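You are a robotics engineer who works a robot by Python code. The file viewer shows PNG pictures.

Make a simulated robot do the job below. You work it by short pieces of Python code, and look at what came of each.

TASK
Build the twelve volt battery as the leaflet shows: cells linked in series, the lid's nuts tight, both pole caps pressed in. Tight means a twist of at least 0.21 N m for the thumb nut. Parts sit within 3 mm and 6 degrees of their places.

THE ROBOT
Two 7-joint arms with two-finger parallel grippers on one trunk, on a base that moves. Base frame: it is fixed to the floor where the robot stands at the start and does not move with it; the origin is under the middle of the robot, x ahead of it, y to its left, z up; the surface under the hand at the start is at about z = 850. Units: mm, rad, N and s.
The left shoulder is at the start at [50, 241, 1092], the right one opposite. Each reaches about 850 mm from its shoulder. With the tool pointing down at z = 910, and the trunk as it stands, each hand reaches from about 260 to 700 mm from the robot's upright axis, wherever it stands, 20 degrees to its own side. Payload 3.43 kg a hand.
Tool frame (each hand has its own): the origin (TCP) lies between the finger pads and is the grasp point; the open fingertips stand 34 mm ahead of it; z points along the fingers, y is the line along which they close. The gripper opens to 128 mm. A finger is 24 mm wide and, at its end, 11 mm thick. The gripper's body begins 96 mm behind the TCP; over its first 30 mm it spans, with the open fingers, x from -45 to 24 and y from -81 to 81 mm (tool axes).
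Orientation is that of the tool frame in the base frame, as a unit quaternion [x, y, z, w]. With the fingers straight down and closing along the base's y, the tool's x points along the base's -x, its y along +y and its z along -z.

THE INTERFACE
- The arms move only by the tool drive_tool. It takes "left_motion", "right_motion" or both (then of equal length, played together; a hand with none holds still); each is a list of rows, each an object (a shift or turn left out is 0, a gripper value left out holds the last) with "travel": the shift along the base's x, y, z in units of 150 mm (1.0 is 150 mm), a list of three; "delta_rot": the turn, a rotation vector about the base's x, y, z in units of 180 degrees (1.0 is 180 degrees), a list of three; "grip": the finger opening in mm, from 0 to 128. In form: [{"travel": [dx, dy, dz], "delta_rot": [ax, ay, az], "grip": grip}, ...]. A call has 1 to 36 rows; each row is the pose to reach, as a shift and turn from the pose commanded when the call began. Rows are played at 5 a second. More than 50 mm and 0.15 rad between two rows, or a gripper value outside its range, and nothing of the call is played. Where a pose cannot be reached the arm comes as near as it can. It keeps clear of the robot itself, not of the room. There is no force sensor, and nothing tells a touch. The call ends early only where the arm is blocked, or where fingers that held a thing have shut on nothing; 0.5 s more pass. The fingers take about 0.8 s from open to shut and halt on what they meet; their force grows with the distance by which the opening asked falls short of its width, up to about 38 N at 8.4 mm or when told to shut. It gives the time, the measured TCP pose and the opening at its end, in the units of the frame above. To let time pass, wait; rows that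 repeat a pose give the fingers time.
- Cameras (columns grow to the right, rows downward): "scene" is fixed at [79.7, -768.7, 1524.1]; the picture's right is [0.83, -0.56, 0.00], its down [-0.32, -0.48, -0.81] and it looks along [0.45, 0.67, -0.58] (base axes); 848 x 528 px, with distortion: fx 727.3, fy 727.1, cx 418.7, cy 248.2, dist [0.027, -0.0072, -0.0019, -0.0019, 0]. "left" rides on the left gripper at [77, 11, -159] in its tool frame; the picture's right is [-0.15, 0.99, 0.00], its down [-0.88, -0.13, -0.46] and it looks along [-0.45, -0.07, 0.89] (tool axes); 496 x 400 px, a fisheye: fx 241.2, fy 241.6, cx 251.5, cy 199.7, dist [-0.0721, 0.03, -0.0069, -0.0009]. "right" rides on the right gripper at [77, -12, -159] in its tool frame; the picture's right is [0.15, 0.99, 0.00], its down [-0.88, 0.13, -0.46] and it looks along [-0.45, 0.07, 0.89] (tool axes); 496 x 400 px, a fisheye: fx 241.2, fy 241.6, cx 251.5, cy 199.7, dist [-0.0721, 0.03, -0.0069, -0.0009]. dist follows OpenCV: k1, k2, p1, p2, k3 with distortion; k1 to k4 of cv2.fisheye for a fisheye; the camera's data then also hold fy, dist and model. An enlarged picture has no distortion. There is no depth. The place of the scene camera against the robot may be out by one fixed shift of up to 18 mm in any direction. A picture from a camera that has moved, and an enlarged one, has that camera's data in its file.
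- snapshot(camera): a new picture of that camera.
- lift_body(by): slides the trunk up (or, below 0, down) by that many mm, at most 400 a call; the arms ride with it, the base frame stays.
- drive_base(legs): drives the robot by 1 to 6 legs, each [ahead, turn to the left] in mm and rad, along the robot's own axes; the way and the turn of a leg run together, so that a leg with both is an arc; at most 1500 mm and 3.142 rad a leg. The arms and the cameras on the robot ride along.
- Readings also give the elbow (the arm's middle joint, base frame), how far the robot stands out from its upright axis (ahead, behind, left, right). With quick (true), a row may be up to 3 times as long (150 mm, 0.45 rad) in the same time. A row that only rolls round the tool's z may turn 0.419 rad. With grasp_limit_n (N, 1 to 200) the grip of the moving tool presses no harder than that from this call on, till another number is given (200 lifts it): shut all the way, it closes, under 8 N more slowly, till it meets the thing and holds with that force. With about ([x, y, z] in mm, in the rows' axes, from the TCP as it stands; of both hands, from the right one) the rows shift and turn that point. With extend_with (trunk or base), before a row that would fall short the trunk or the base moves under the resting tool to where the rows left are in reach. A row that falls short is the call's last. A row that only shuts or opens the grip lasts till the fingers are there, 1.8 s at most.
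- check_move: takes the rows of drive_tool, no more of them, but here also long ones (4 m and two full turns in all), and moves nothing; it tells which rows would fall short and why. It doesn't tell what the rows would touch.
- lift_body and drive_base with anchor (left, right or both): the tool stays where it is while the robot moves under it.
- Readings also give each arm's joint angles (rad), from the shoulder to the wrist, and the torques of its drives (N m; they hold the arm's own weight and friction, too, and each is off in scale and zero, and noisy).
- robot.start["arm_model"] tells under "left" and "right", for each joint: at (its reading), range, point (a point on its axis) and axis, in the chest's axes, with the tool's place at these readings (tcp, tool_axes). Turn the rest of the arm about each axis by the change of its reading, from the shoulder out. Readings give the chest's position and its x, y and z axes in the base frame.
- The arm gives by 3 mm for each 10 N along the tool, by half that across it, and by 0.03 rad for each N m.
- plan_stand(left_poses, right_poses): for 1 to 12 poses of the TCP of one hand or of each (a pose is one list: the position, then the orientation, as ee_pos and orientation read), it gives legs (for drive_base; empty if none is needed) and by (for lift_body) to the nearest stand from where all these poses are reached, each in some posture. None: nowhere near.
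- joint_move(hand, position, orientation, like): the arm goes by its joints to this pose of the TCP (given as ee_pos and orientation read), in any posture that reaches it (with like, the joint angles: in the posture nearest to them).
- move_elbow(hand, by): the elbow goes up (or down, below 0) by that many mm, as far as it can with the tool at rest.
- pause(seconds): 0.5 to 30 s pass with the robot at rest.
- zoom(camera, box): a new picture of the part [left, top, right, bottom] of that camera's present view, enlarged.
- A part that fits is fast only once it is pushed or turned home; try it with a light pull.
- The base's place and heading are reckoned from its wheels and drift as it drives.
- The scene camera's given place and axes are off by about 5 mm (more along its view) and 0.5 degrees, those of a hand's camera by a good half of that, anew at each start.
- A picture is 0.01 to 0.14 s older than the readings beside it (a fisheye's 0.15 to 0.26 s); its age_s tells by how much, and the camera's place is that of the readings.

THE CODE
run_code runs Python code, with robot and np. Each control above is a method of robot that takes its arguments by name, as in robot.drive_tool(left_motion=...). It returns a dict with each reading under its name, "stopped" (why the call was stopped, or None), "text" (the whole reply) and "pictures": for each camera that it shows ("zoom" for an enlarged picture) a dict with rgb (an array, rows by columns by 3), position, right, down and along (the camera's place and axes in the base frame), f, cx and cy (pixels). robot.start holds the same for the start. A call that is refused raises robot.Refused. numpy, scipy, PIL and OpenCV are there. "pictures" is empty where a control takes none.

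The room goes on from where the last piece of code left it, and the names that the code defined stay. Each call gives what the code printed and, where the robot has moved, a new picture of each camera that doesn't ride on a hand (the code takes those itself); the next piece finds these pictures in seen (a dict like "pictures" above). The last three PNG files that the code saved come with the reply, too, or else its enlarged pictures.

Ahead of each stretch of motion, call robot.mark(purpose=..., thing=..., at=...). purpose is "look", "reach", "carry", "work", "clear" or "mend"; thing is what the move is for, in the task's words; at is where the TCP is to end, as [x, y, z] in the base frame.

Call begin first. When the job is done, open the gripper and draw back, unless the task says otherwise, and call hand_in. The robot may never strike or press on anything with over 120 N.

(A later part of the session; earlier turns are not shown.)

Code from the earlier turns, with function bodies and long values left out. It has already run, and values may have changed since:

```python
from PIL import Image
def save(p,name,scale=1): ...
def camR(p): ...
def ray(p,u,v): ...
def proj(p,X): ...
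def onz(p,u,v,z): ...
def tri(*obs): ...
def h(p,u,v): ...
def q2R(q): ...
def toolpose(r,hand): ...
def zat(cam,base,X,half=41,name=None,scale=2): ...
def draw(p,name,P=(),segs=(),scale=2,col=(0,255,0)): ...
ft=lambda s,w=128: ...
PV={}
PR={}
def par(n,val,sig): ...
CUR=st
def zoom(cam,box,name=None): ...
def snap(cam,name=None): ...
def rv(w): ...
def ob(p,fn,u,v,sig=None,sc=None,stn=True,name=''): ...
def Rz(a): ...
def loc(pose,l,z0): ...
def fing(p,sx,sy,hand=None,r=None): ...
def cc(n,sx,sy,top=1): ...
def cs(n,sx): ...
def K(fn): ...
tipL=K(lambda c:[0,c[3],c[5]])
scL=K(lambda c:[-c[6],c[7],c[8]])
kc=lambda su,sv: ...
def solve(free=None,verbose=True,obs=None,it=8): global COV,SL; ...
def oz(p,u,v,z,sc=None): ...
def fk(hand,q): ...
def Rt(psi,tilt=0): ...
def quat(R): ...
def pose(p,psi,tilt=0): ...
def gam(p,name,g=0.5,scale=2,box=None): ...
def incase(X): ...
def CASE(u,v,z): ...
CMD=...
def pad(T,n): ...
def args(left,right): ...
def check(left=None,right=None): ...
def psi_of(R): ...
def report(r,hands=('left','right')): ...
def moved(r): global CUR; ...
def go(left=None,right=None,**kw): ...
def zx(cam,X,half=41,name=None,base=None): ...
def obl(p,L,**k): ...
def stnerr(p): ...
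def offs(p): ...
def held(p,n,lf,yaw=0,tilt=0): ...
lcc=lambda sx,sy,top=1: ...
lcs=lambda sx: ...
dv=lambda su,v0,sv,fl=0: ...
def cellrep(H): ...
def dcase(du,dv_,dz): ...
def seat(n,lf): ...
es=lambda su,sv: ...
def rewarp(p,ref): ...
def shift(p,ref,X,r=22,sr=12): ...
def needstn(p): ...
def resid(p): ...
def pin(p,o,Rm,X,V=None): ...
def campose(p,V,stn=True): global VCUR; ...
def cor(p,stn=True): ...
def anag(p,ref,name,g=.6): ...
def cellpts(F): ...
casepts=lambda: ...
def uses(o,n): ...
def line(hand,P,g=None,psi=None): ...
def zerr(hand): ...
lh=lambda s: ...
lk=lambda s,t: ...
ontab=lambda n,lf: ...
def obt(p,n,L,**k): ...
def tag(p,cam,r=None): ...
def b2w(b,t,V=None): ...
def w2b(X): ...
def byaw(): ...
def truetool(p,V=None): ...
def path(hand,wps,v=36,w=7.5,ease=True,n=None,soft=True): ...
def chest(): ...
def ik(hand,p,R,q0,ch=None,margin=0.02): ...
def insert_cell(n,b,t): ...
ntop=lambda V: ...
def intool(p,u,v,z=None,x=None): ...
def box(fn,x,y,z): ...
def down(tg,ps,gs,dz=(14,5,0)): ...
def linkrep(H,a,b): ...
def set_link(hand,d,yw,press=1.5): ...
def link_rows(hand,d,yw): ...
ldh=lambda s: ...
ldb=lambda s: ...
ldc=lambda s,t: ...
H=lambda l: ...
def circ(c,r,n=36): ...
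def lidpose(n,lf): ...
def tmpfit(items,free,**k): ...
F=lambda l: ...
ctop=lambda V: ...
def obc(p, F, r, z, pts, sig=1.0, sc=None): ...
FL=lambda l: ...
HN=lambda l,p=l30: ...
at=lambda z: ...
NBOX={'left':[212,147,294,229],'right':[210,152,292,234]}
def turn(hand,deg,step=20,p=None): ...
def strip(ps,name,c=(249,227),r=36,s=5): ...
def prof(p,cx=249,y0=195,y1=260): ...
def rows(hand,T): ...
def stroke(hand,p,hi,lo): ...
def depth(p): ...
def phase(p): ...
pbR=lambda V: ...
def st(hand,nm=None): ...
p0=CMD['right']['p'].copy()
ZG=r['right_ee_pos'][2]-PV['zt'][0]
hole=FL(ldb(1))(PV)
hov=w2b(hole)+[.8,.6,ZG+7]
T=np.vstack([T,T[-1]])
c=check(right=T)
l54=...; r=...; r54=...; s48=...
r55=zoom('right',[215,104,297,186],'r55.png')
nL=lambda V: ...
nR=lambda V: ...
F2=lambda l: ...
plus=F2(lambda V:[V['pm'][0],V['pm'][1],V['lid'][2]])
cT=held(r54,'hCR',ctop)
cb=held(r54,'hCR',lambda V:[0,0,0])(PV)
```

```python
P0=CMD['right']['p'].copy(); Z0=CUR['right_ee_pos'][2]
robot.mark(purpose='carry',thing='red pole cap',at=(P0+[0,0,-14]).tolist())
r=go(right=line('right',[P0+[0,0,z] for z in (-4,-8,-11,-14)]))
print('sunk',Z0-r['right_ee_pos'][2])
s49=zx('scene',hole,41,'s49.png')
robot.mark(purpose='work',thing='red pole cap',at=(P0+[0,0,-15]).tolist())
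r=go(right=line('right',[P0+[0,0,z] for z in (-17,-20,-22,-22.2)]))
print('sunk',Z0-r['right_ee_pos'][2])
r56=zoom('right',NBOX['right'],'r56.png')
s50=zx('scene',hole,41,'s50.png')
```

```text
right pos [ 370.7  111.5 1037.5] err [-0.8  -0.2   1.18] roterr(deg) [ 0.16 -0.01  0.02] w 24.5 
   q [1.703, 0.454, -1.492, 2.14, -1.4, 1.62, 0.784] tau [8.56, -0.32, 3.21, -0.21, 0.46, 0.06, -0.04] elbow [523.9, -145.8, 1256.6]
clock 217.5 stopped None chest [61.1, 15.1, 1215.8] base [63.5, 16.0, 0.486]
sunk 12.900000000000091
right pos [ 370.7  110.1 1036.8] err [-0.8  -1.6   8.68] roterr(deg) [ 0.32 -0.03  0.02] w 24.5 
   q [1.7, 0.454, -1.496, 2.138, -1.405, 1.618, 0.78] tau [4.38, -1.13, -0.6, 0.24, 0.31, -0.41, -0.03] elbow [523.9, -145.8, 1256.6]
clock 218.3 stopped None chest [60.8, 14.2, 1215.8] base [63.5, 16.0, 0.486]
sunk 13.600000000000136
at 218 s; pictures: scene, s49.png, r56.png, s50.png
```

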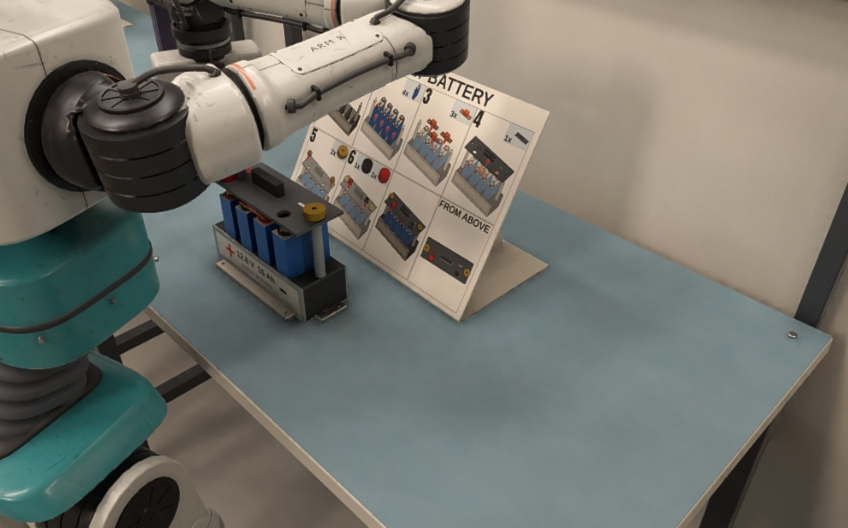

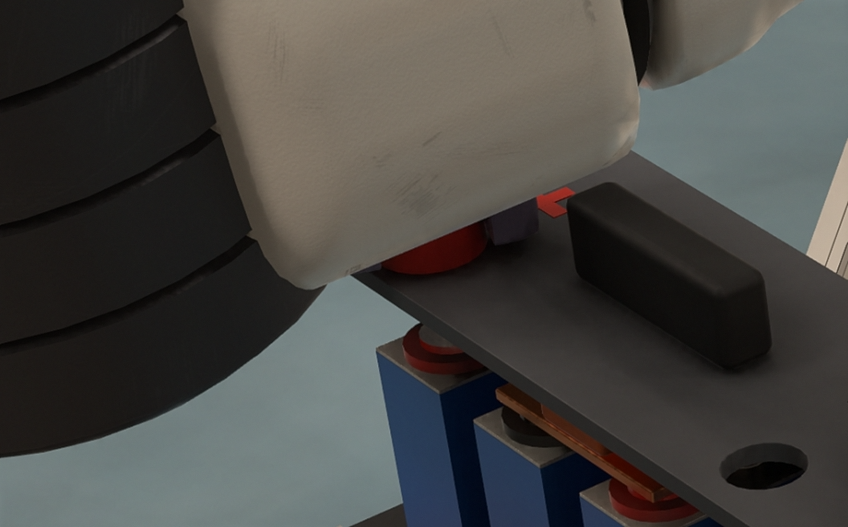

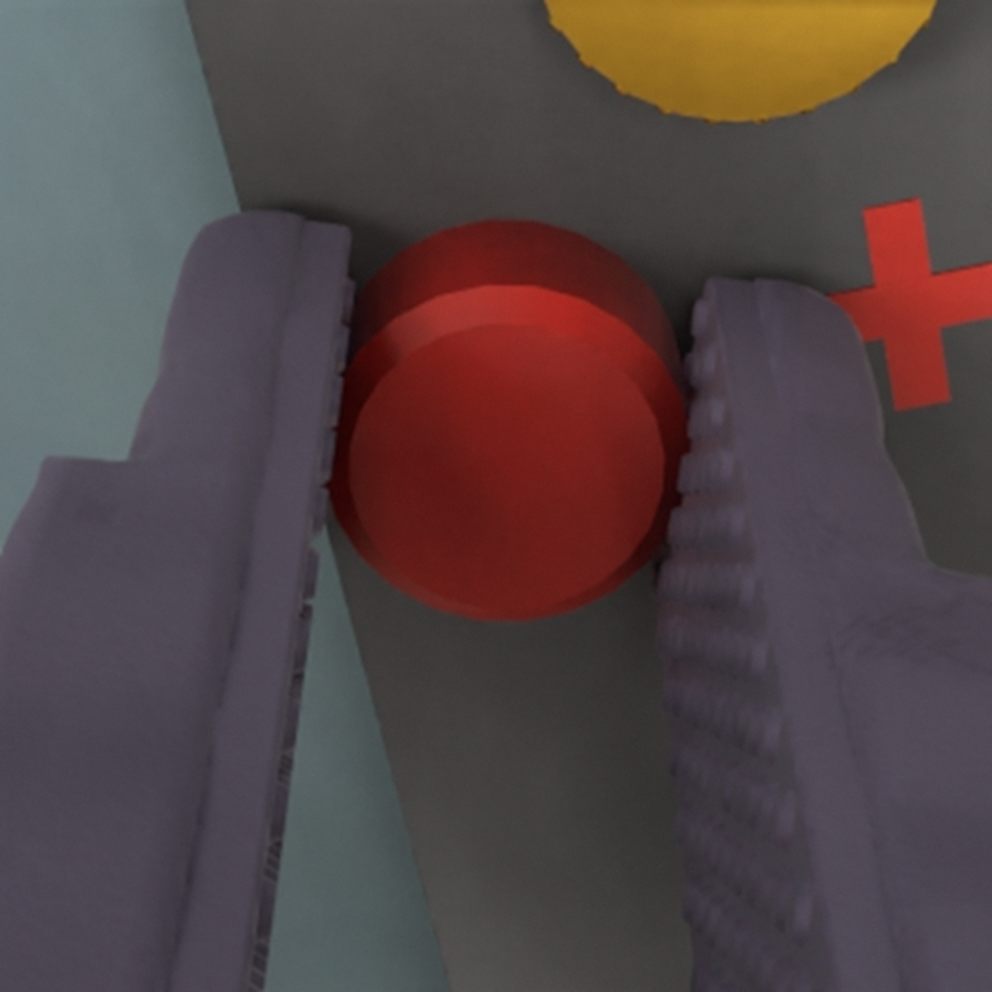

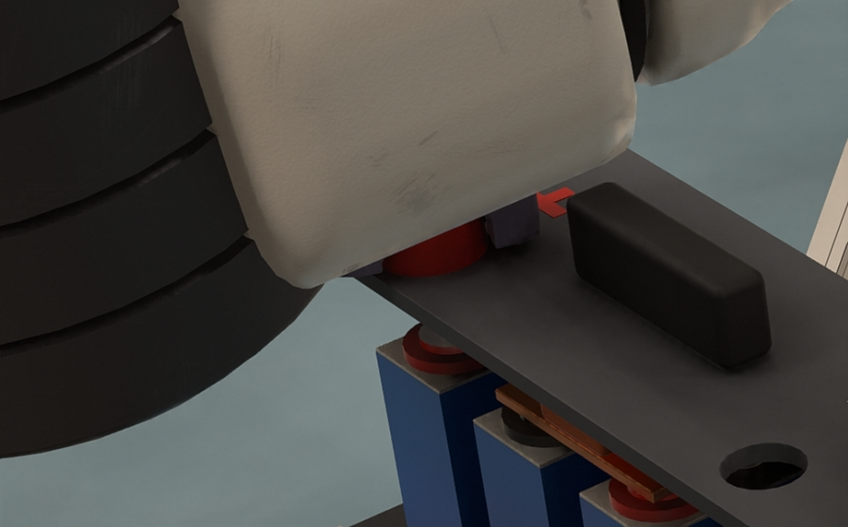

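```python
l56=zx('left',hole,41,'l56.png')
H=F2(ldb(1))(PV)
draw(cor(s50),'s50d.png',segs=circ(H,13),scale=4)
im=Image.open('s50d.png').crop((1350,750,2350,1300)); a=np.asarray(im).astype(float); Image.fromarray((255*(a/255)**.55).astype(np.uint8)).save('s50d.png')
PV[l56['stn']]=PV[l54['stn']].copy(); PR[l56['stn']]=(PV[l54['stn']].copy(),PR[l54['stn']][1]*.5)
tmpfit([],[]) if False else None
draw(cor(l56),'l56d.png',segs=circ(H,13)+circ(H+[0,0,14.5],11),P=[nL(PV),plus(PV),F2(ldc(1,1))(PV)])
print(cT(PV)-H)
```

```text
[-0.08 -0.09 29.25]
at 218 s; pictures: l56.png, s50d.png, l56d.png
```

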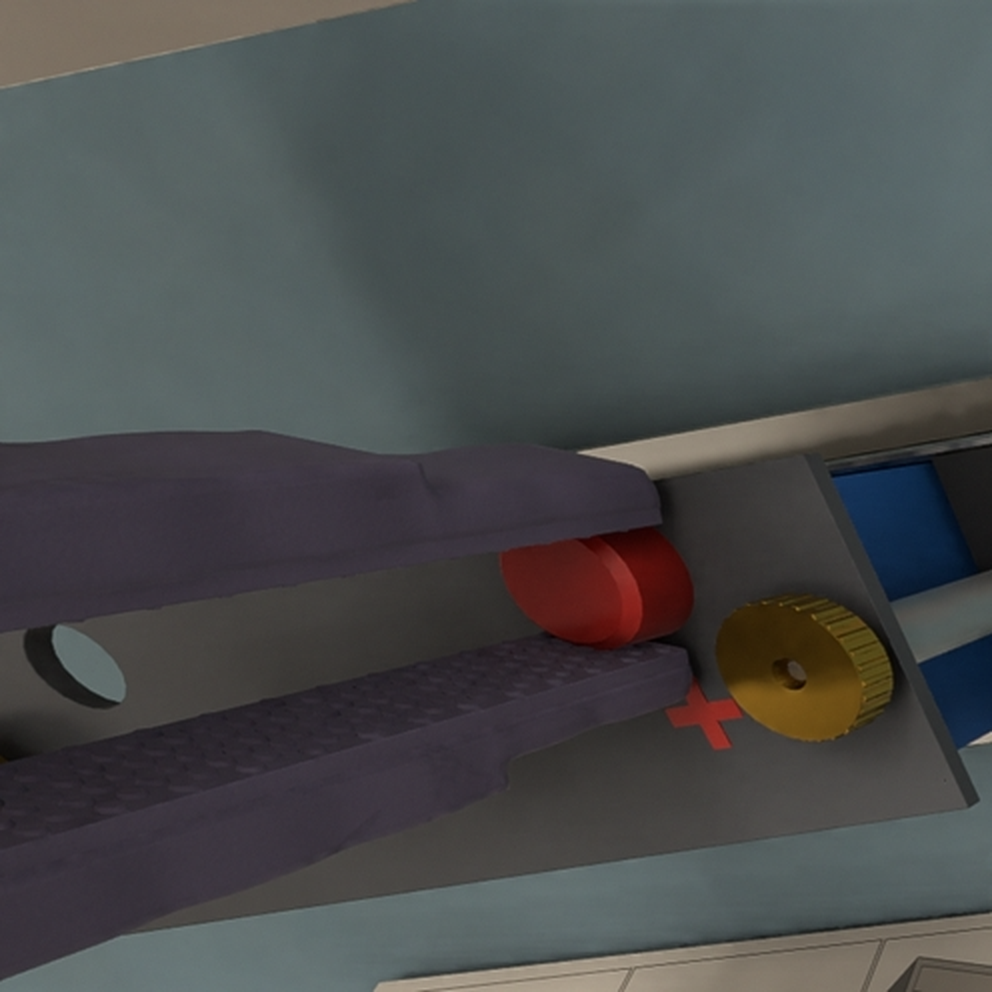

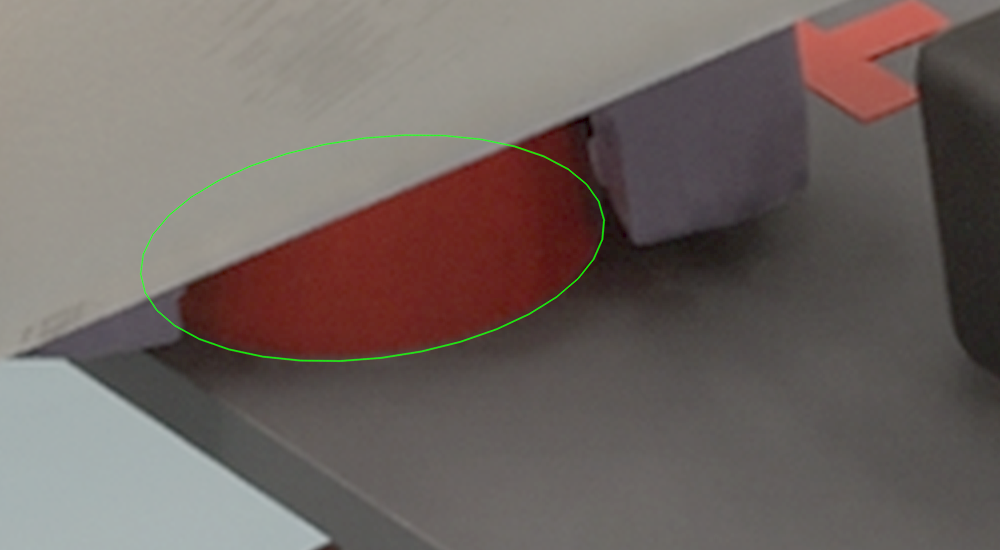

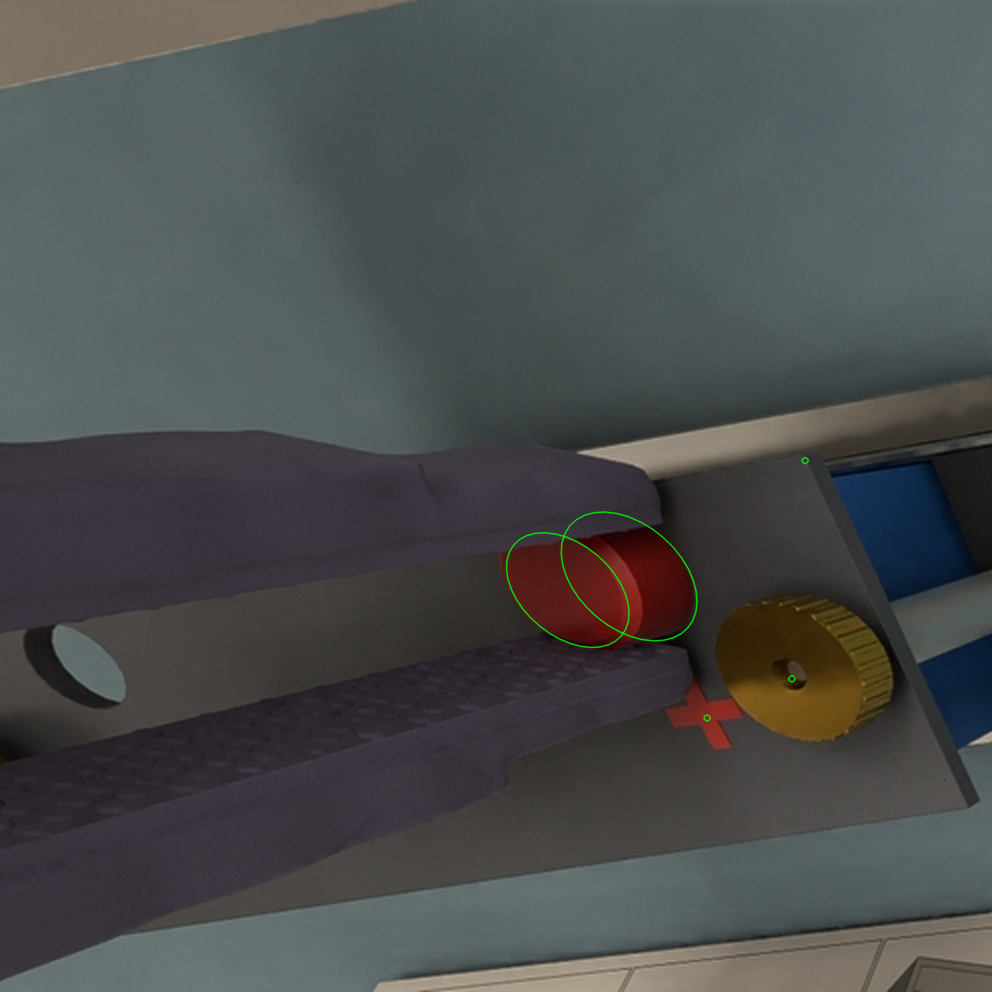

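```python
robot.mark(purpose='work',thing='red pole cap',at=(P0+[0,0,-9]).tolist())
r=go(right=line('right',[P0+[0,0,z] for z in (-16,-13.5)]))
r=go(right=line('right',[P0+[0,0,z] for z in (-13.3,-13,-12,-10.5,-9,-8.8)]),grasp_limit_n=2.5)
print('sunk',Z0-r['right_ee_pos'][2])
r57=zoom('right',NBOX['right'],'r57.png')
l57=zx('left',hole,41,'l57.png')
s51=zx('scene',hole,41)
def cropd(p,name,segs,box):
    draw(cor(p),name,segs=segs,scale=4)
    im=Image.open(name).crop(box); a=np.asarray(im).astype(float); Image.fromarray((255*(a/255)**.55).astype(np.uint8)).save(name)
cropd(s51,'s51d.png',circ(H,13),(1350,750,2350,1300))
```

```text
right pos [ 370.9  110.1 1036.8] err [-0.6  -1.6  -0.02] roterr(deg) [0.18 0.15 0.02] w 24.5 
   q [1.702, 0.454, -1.494, 2.138, -1.401, 1.618, 0.782] tau [9.36, 0.25, 4.31, 0.1, 0.47, 0.16, 0.01] elbow [524.8, -147.8, 1252.7]
clock 218.9 stopped None chest [61.7, 15.1, 1215.7] base [63.5, 16.0, 0.486]
right pos [ 369.9  111.7 1043. ] err [-1.6   0.    1.48] roterr(deg) [ 0.24 -0.1   0.18] w 25.0 
   q [1.71, 0.45, -1.485, 2.138, -1.391, 1.625, 0.785] tau [10.12, 0.25, 5.38, -1.01, 0.15, -0.15, -0.03] elbow [524.9, -146.0, 1259.1]
clock 220.5 stopped None chest [61.8, 14.9, 1216.2] base [63.5, 15.9, 0.486]
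sunk 7.400000000000091
at 221 s; pictures: scene, r57.png, l57.png, s51d.png
```

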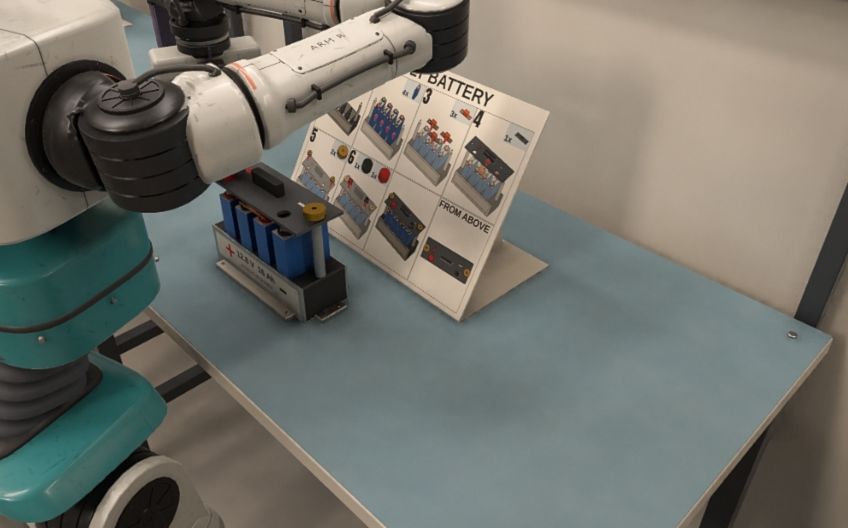

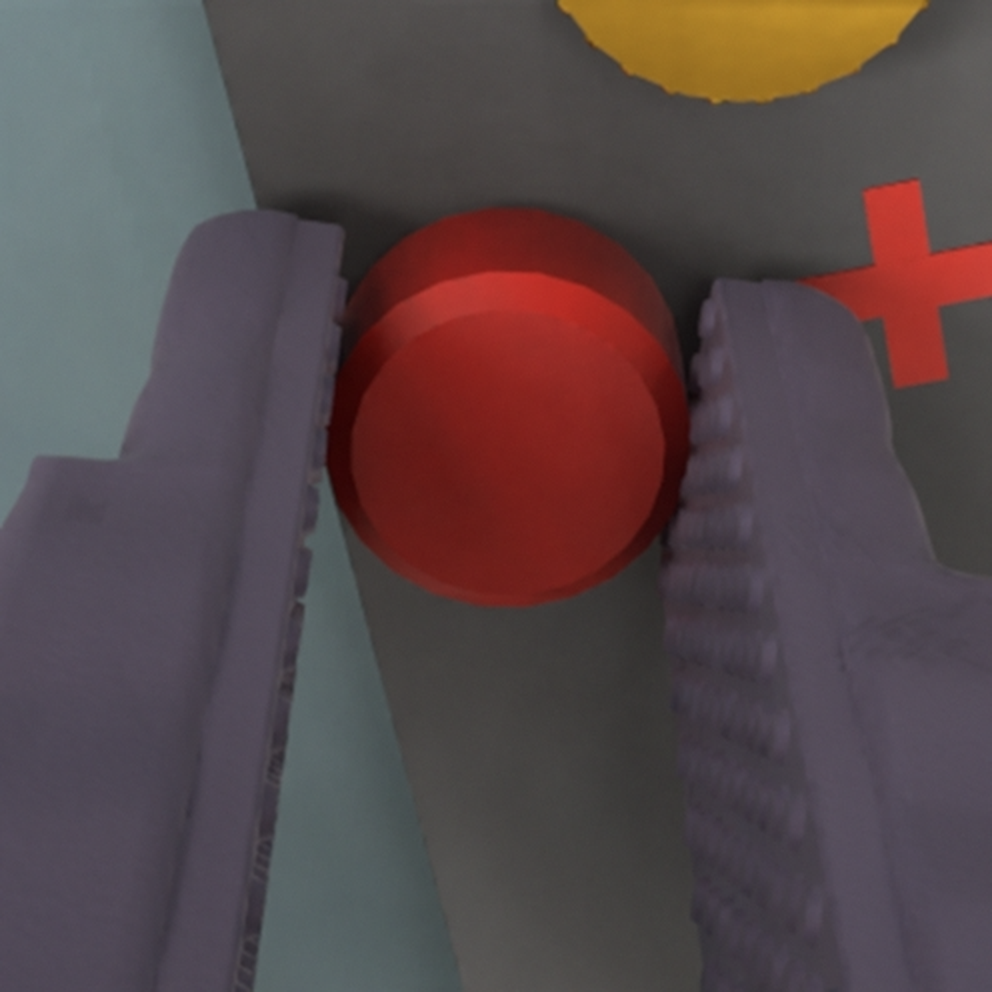

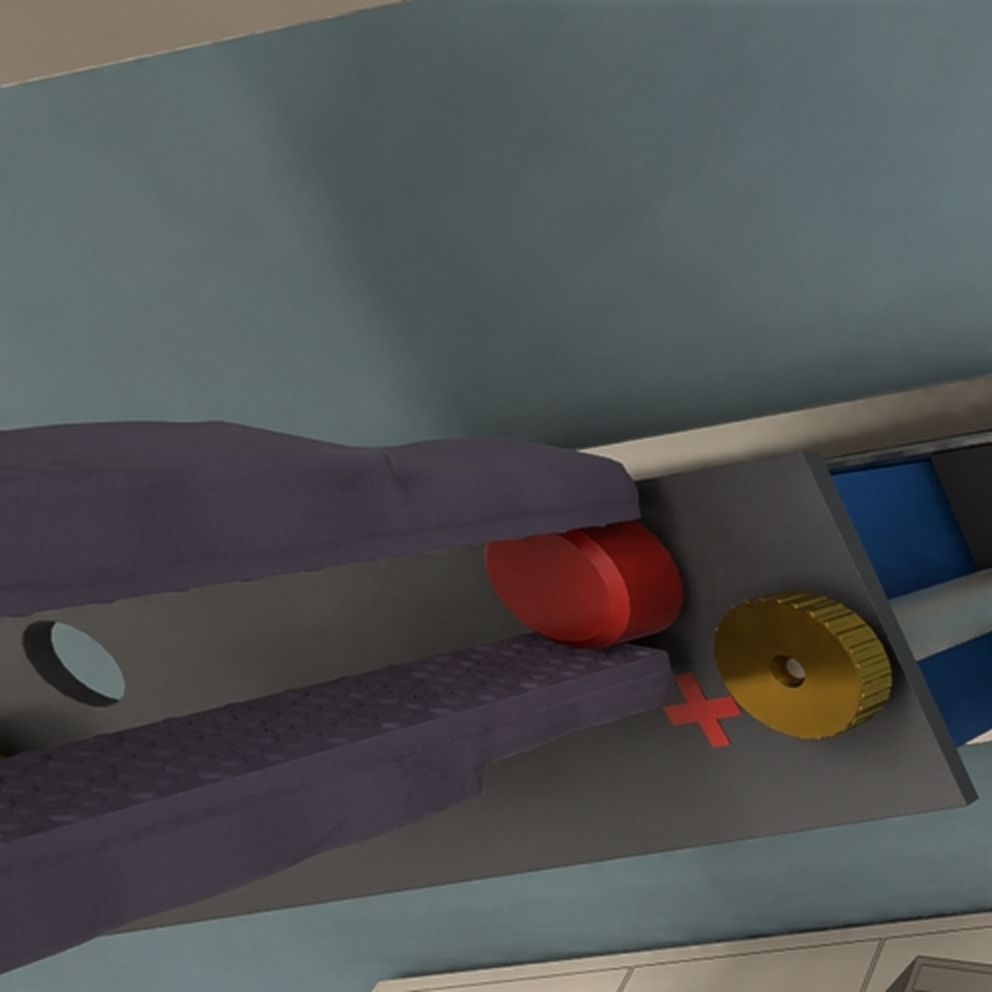

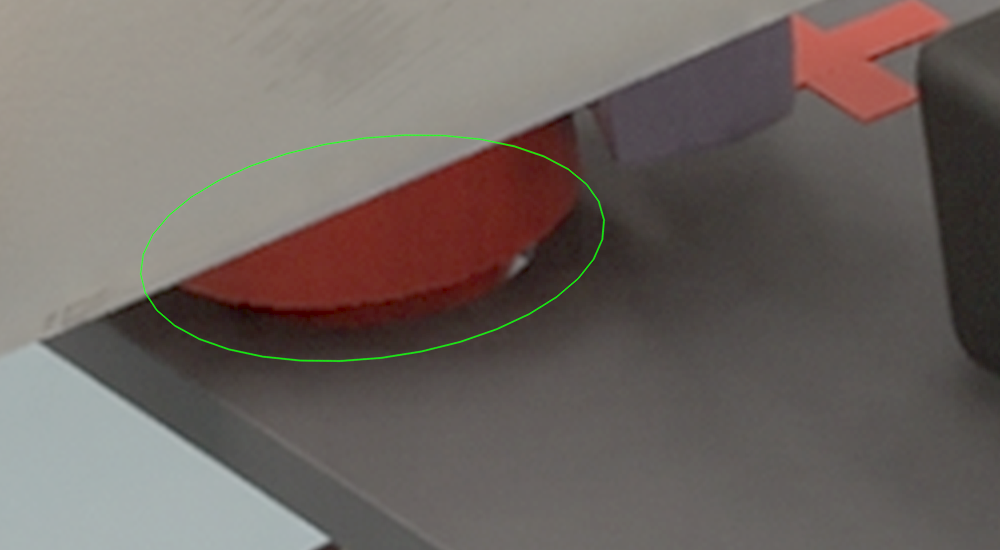

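```python
robot.mark(purpose='mend',thing='red pole cap',at=(P0+[0,0,6]).tolist())
r=go(right=line('right',[P0+[0,0,z] for z in (-8,-4,2,5.5,6,6)]),grasp_limit_n=200)
r58=zoom('right',NBOX['right'],'r58.png')
r59=zoom('right',[215,102,297,184],'r59.png')
l58=zx('left',hole,41,'l58.png')
```

```text
right pos [ 370.2  111.2 1056.6] err [-1.3  -0.5   0.28] roterr(deg) [ 0.24 -0.1   0.18] w 24.0 
   q [1.735, 0.449, -1.457, 2.126, -1.354, 1.648, 0.78] tau [9.91, -0.44, 4.92, -1.22, -0.05, 0.02, 0.03] elbow [522.3, -148.0, 1264.6]
clock 221.8 stopped None chest [61.7, 15.0, 1216.1] base [63.5, 16.0, 0.486]
at 222 s; pictures: scene, r58.png, r59.png, l58.png
```

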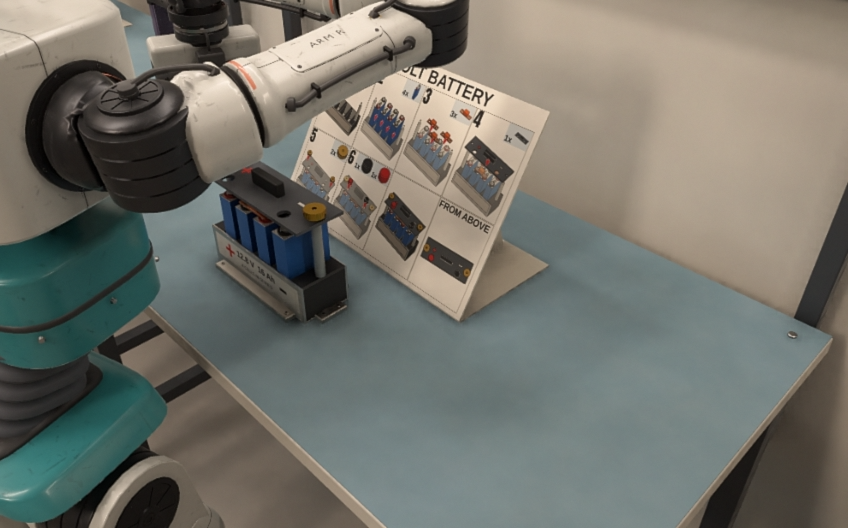

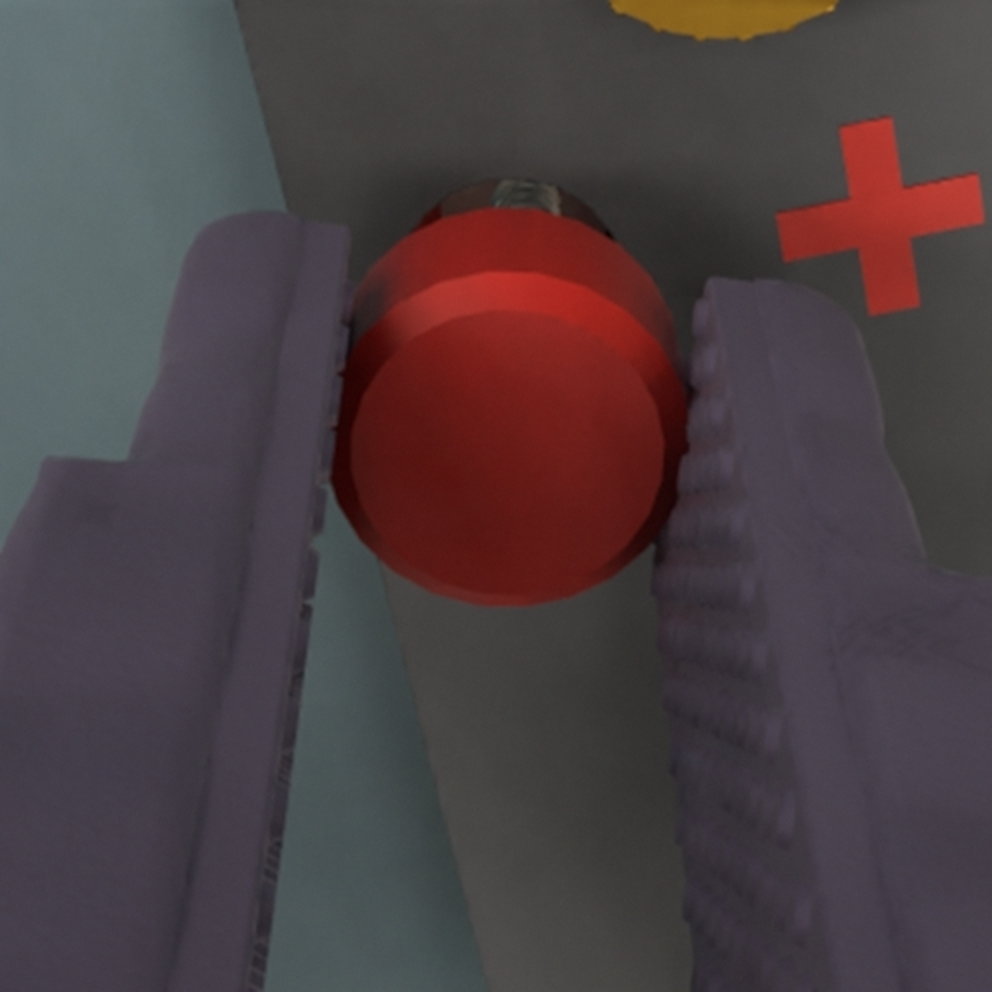

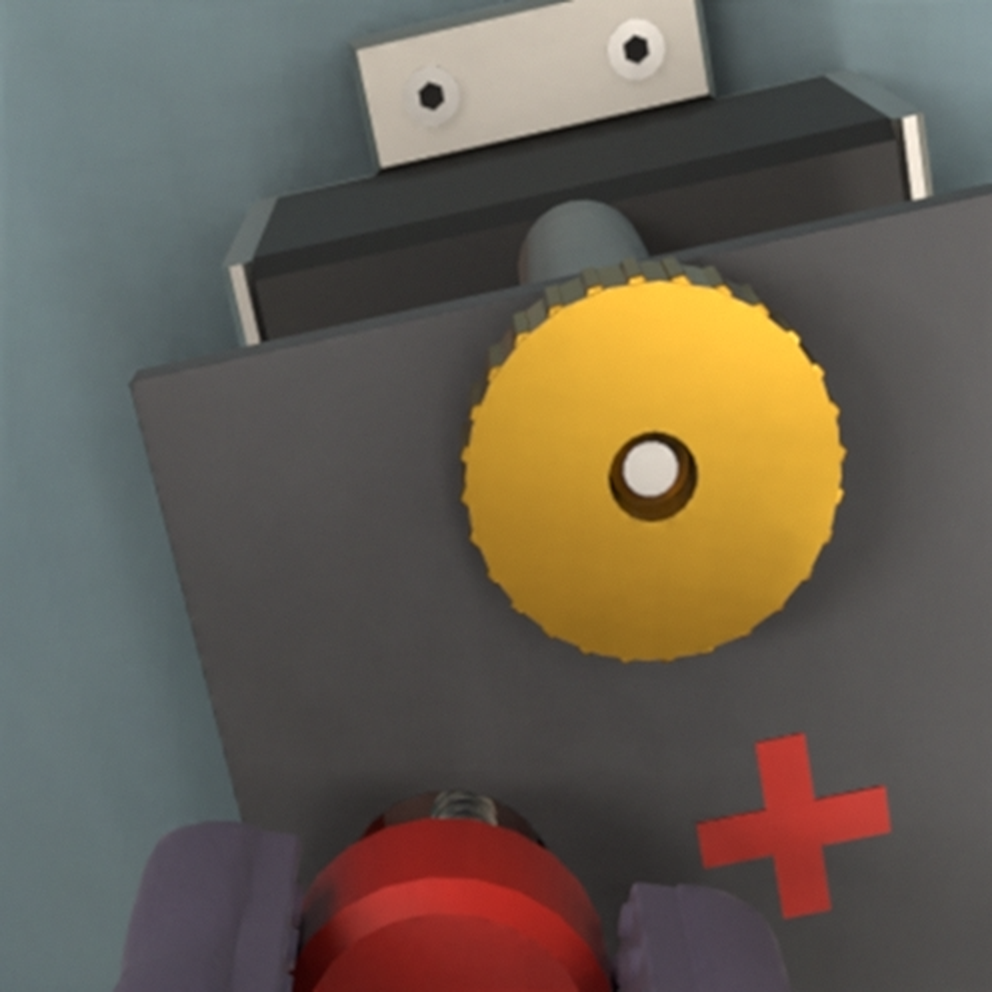

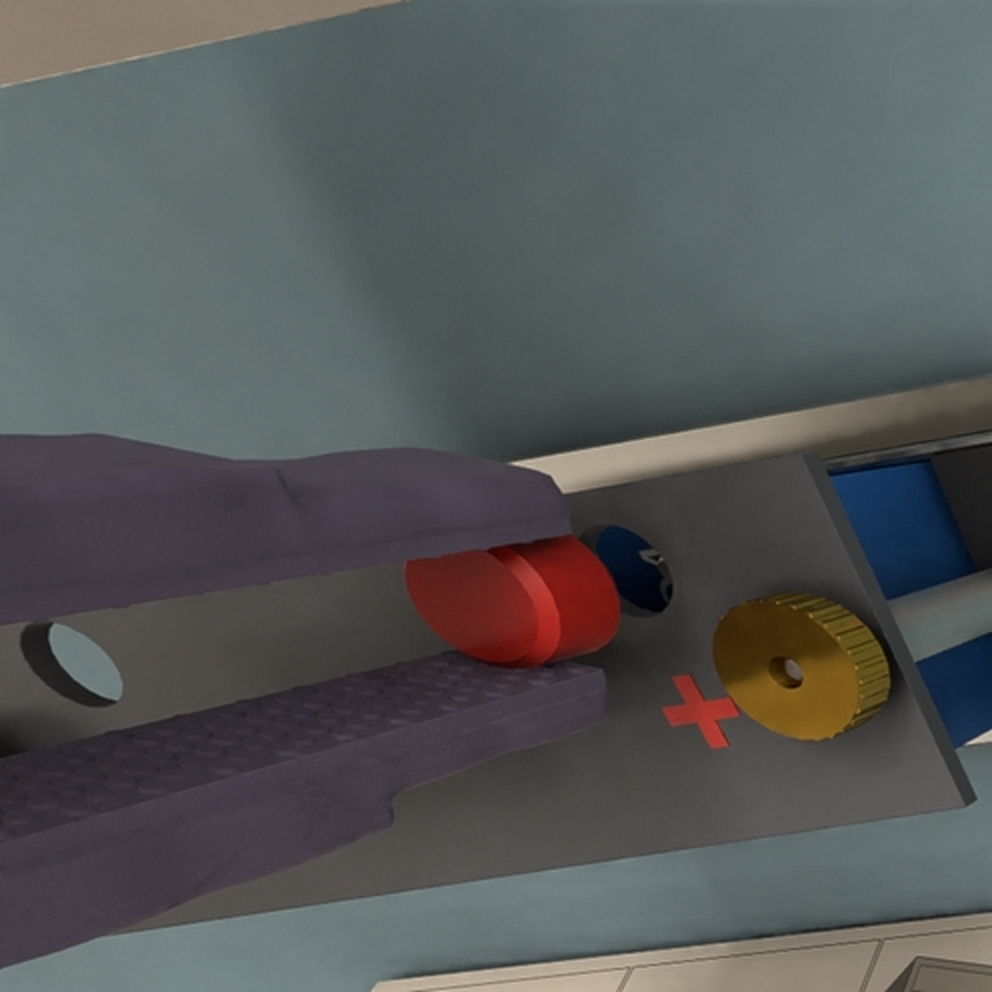

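```python
par('hCR2',[0,0.3,-45,0,0,0],[.4,1.0,1.5,.01,.005,.0001]); cT=held(r58,'hCR2',ctop)
obl(r59,[(es(1,1),636,49),(es(-1,1),431.5,96),(nL,653.5,476),(tipL,650.5,468.5),(F2(ldc(1,1)),130,385),(plus,793.5,826.5)])
obl(r58,[(cT,507.5,451.5),(plus,880.5,217)])
obl(l58,[(nL,785,672.5),(F2(ldc(1,1)),802,455),(F2(ldc(1,-1)),964,806),(plus,700.5,711),(cT,472,605.5),(F2(ldb(-1)),72,663)])
solve(verbose=['hCR','hCR2','cap',r58['stn'],l58['stn']],it=3)
cb=held(r58,'hCR2',lambda V:[0,0,0])(PV); H=F2(ldb(1))(PV)
print('cap bottom - hole',cb-H,offs(r58))
draw(cor(r58),'r58d.png',segs=circ(H,9.35)+circ(cT(PV),11)+circ(cb+[0,0,5],13))
```

```text
cap [20.4496] +- [0.495]
hCR [ -0.016    0.3779 -42.8733  -0.0003  -0.0001   0.    ] +- [0.166 0.448 0.767 0.01  0.005 0.   ]
hCR2 [ -0.0819   1.0129 -43.7931  -0.0015  -0.0003   0.    ] +- [0.167 0.451 0.888 0.01  0.005 0.   ]
stn_right82 [ 0.0642 -0.4479  0.1784 -0.     -0.004  -0.0007] +- [0.358 0.398 0.63  0.001 0.001 0.002]
stn_left82 [-0.3432  0.3528 -0.3374  0.0014  0.0001  0.0035] +- [0.634 0.665 0.964 0.002 0.003 0.002]
rms 0.5822836001435918
cap bottom - hole [-0.15  1.03 13.66] (array([-1.03, -0.5 ,  0.46]), array([ 0.23, -0.33,  0.3 ]))
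at 222 s; pictures: r58d.png
```

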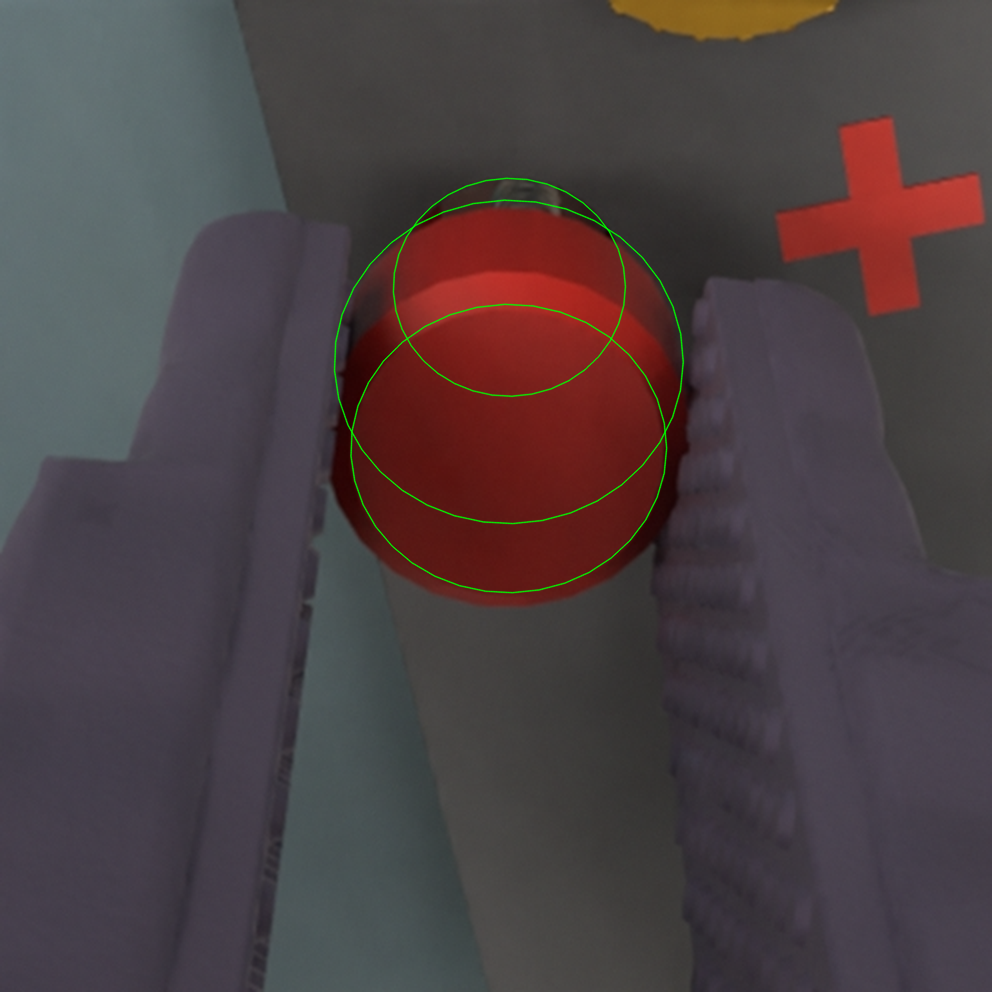

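```python
P1=CMD['right']['p']+[.1,-.7,0]; Z1=CUR['right_ee_pos'][2]
robot.mark(purpose='mend',thing='red pole cap',at=(P1+[0,0,-18.6]).tolist())
r=go(right=line('right',[P1+[0,0,z] for z in (-5,-11,-15,-17.6)]))
print('sunk',Z1-r['right_ee_pos'][2])
s52=zx('scene',hole,41); cropd(s52,'s52d.png',circ(H,13),(1350,750,2350,1300))
robot.mark(purpose='work',thing='red pole cap',at=(P1+[0,0,-18.6]).tolist())
r=go(right=line('right',[P1+[0,0,z] for z in (-21,-25,-29,-31,-31.3)]))
print('sunk',Z1-r['right_ee_pos'][2])
s53=zx('scene',hole,41); cropd(s53,'s53d.png',circ(H,13),(1350,750,2350,1300))
r60=zoom('right',NBOX['right'],'r60.png')
```

```text
right pos [ 370.1  110.2 1039.7] err [-1.5  -0.8   0.98] roterr(deg) [ 0.16 -0.01  0.02] w 24.0 
   q [1.703, 0.456, -1.485, 2.142, -1.396, 1.625, 0.784] tau [8.92, -0.52, 4.01, 0.06, 0.46, 0.25, 0.04] elbow [525.5, -147.4, 1254.2]
clock 223.1 stopped None chest [61.8, 15.2, 1216.1] base [63.5, 16.0, 0.486]
sunk 16.899999999999864
right pos [ 370.3  109.5 1036.8] err [-1.3  -1.5  11.78] roterr(deg) [ 0.6  -0.54  0.18] w 24.4 
   q [1.696, 0.456, -1.489, 2.143, -1.412, 1.621, 0.782] tau [1.95, -1.89, -2.84, 0.44, 0.14, -0.51, 0.0] elbow [525.7, -149.1, 1254.7]
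clock 224.4 stopped None chest [61.2, 14.5, 1216.1] base [63.5, 15.9, 0.486]
sunk 19.799999999999955
at 224 s; pictures: scene, s52d.png, s53d.png, r60.png
```

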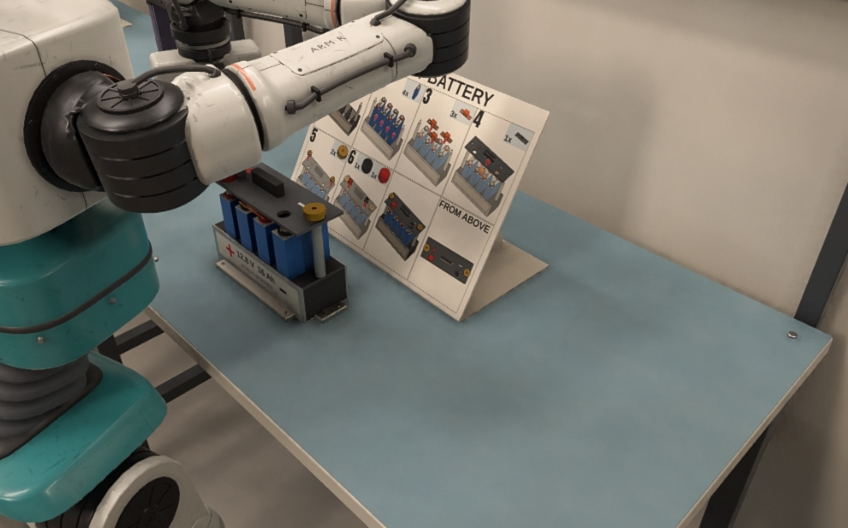

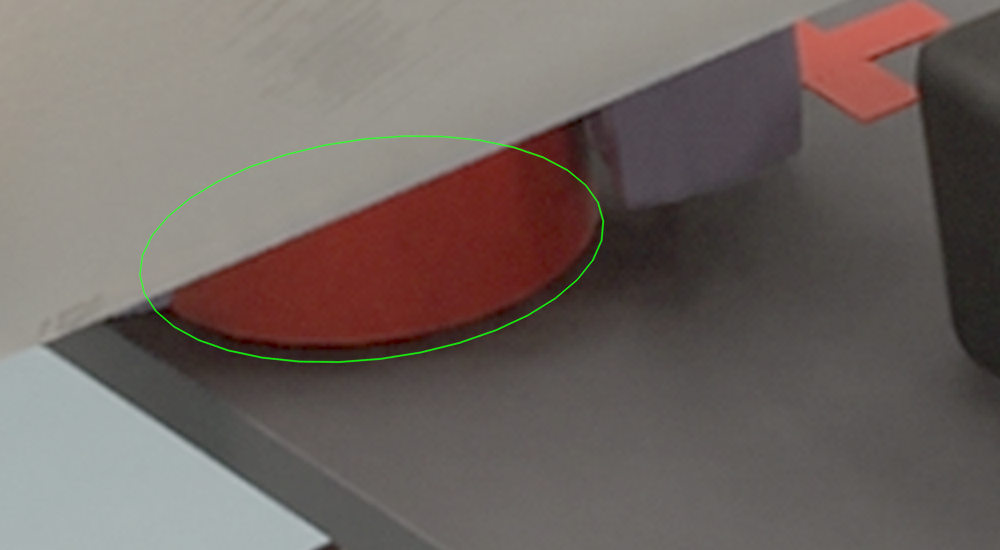

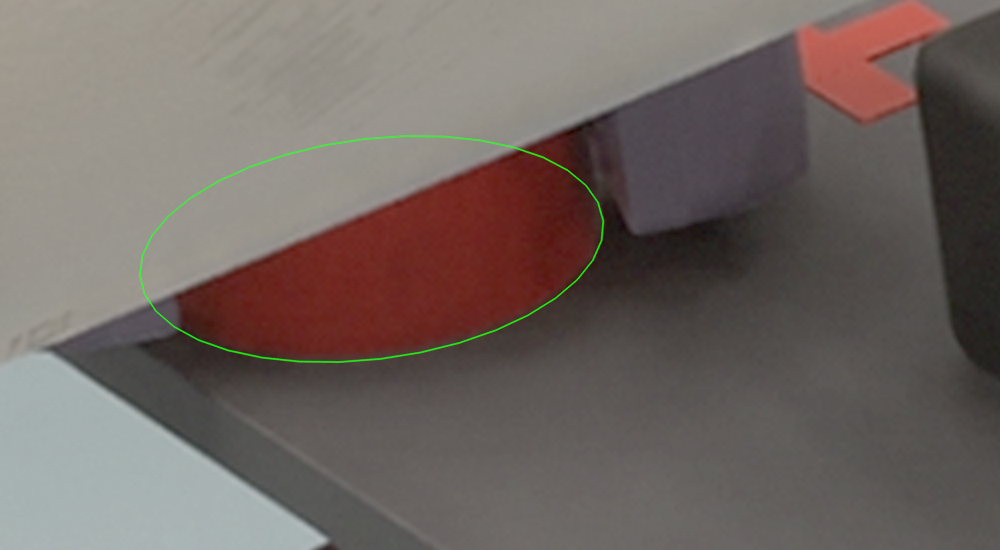

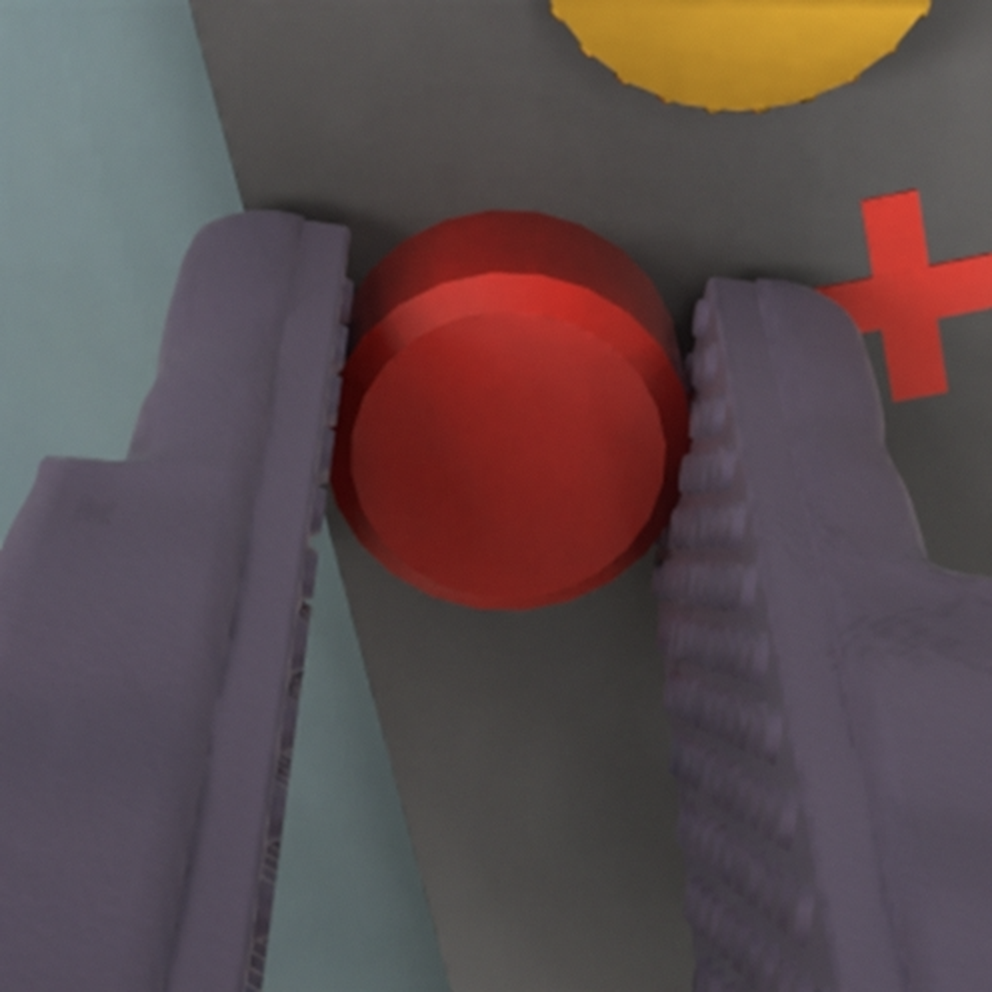

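```python
def Fz(r,b=(10.2,5.15)):
    t=r['right_joint torques']; return round(((t[0]-b[0])+(t[2]-b[1]))/2/.235,1)
robot.mark(purpose='work',thing='red pole cap',at=(P1+[0,0,-15]).tolist())
r=go(right=line('right',[P1+[0,0,z] for z in (-23,-19)])); print('F',Fz(r))
r=go(right=line('right',[P1+[0,0,z] for z in (-18.9,-18.7,-18.2,-17.6)]),grasp_limit_n=2.5); print('F',Fz(r),'sunk',Z1-r['right_ee_pos'][2])
s54=zx('scene',hole,41); cropd(s54,'s54d.png',circ(H,13),(1350,750,2350,1300))
r61=zoom('right',NBOX['right'],'r61.png')
```

```text
right pos [ 370.4  109.6 1036.8] err [-1.2  -1.4  -0.52] roterr(deg) [ 0.31 -0.19  0.1 ] w 24.1 
   q [1.698, 0.456, -1.487, 2.145, -1.407, 1.621, 0.785] tau [9.04, -0.68, 3.71, -0.43, 0.6, 0.29, 0.0] elbow [525.7, -149.1, 1254.7]
clock 224.9 stopped None chest [61.7, 16.1, 1215.4] base [63.5, 16.0, 0.486]
F -5.5
right pos [ 370.5  109.5 1036.8] err [-1.1  -1.5  -1.92] roterr(deg) [ 0.31 -0.19  0.18] w 24.9 
   q [1.698, 0.457, -1.487, 2.145, -1.405, 1.621, 0.782] tau [10.32, 0.95, 5.28, -0.03, 0.67, 1.0, -0.01] elbow [523.1, -146.3, 1252.0]
clock 225.9 stopped None chest [61.9, 16.4, 1215.8] base [63.5, 16.0, 0.486]
F 0.5 sunk 19.799999999999955
at 226 s; pictures: scene, s54d.png, r61.png
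```

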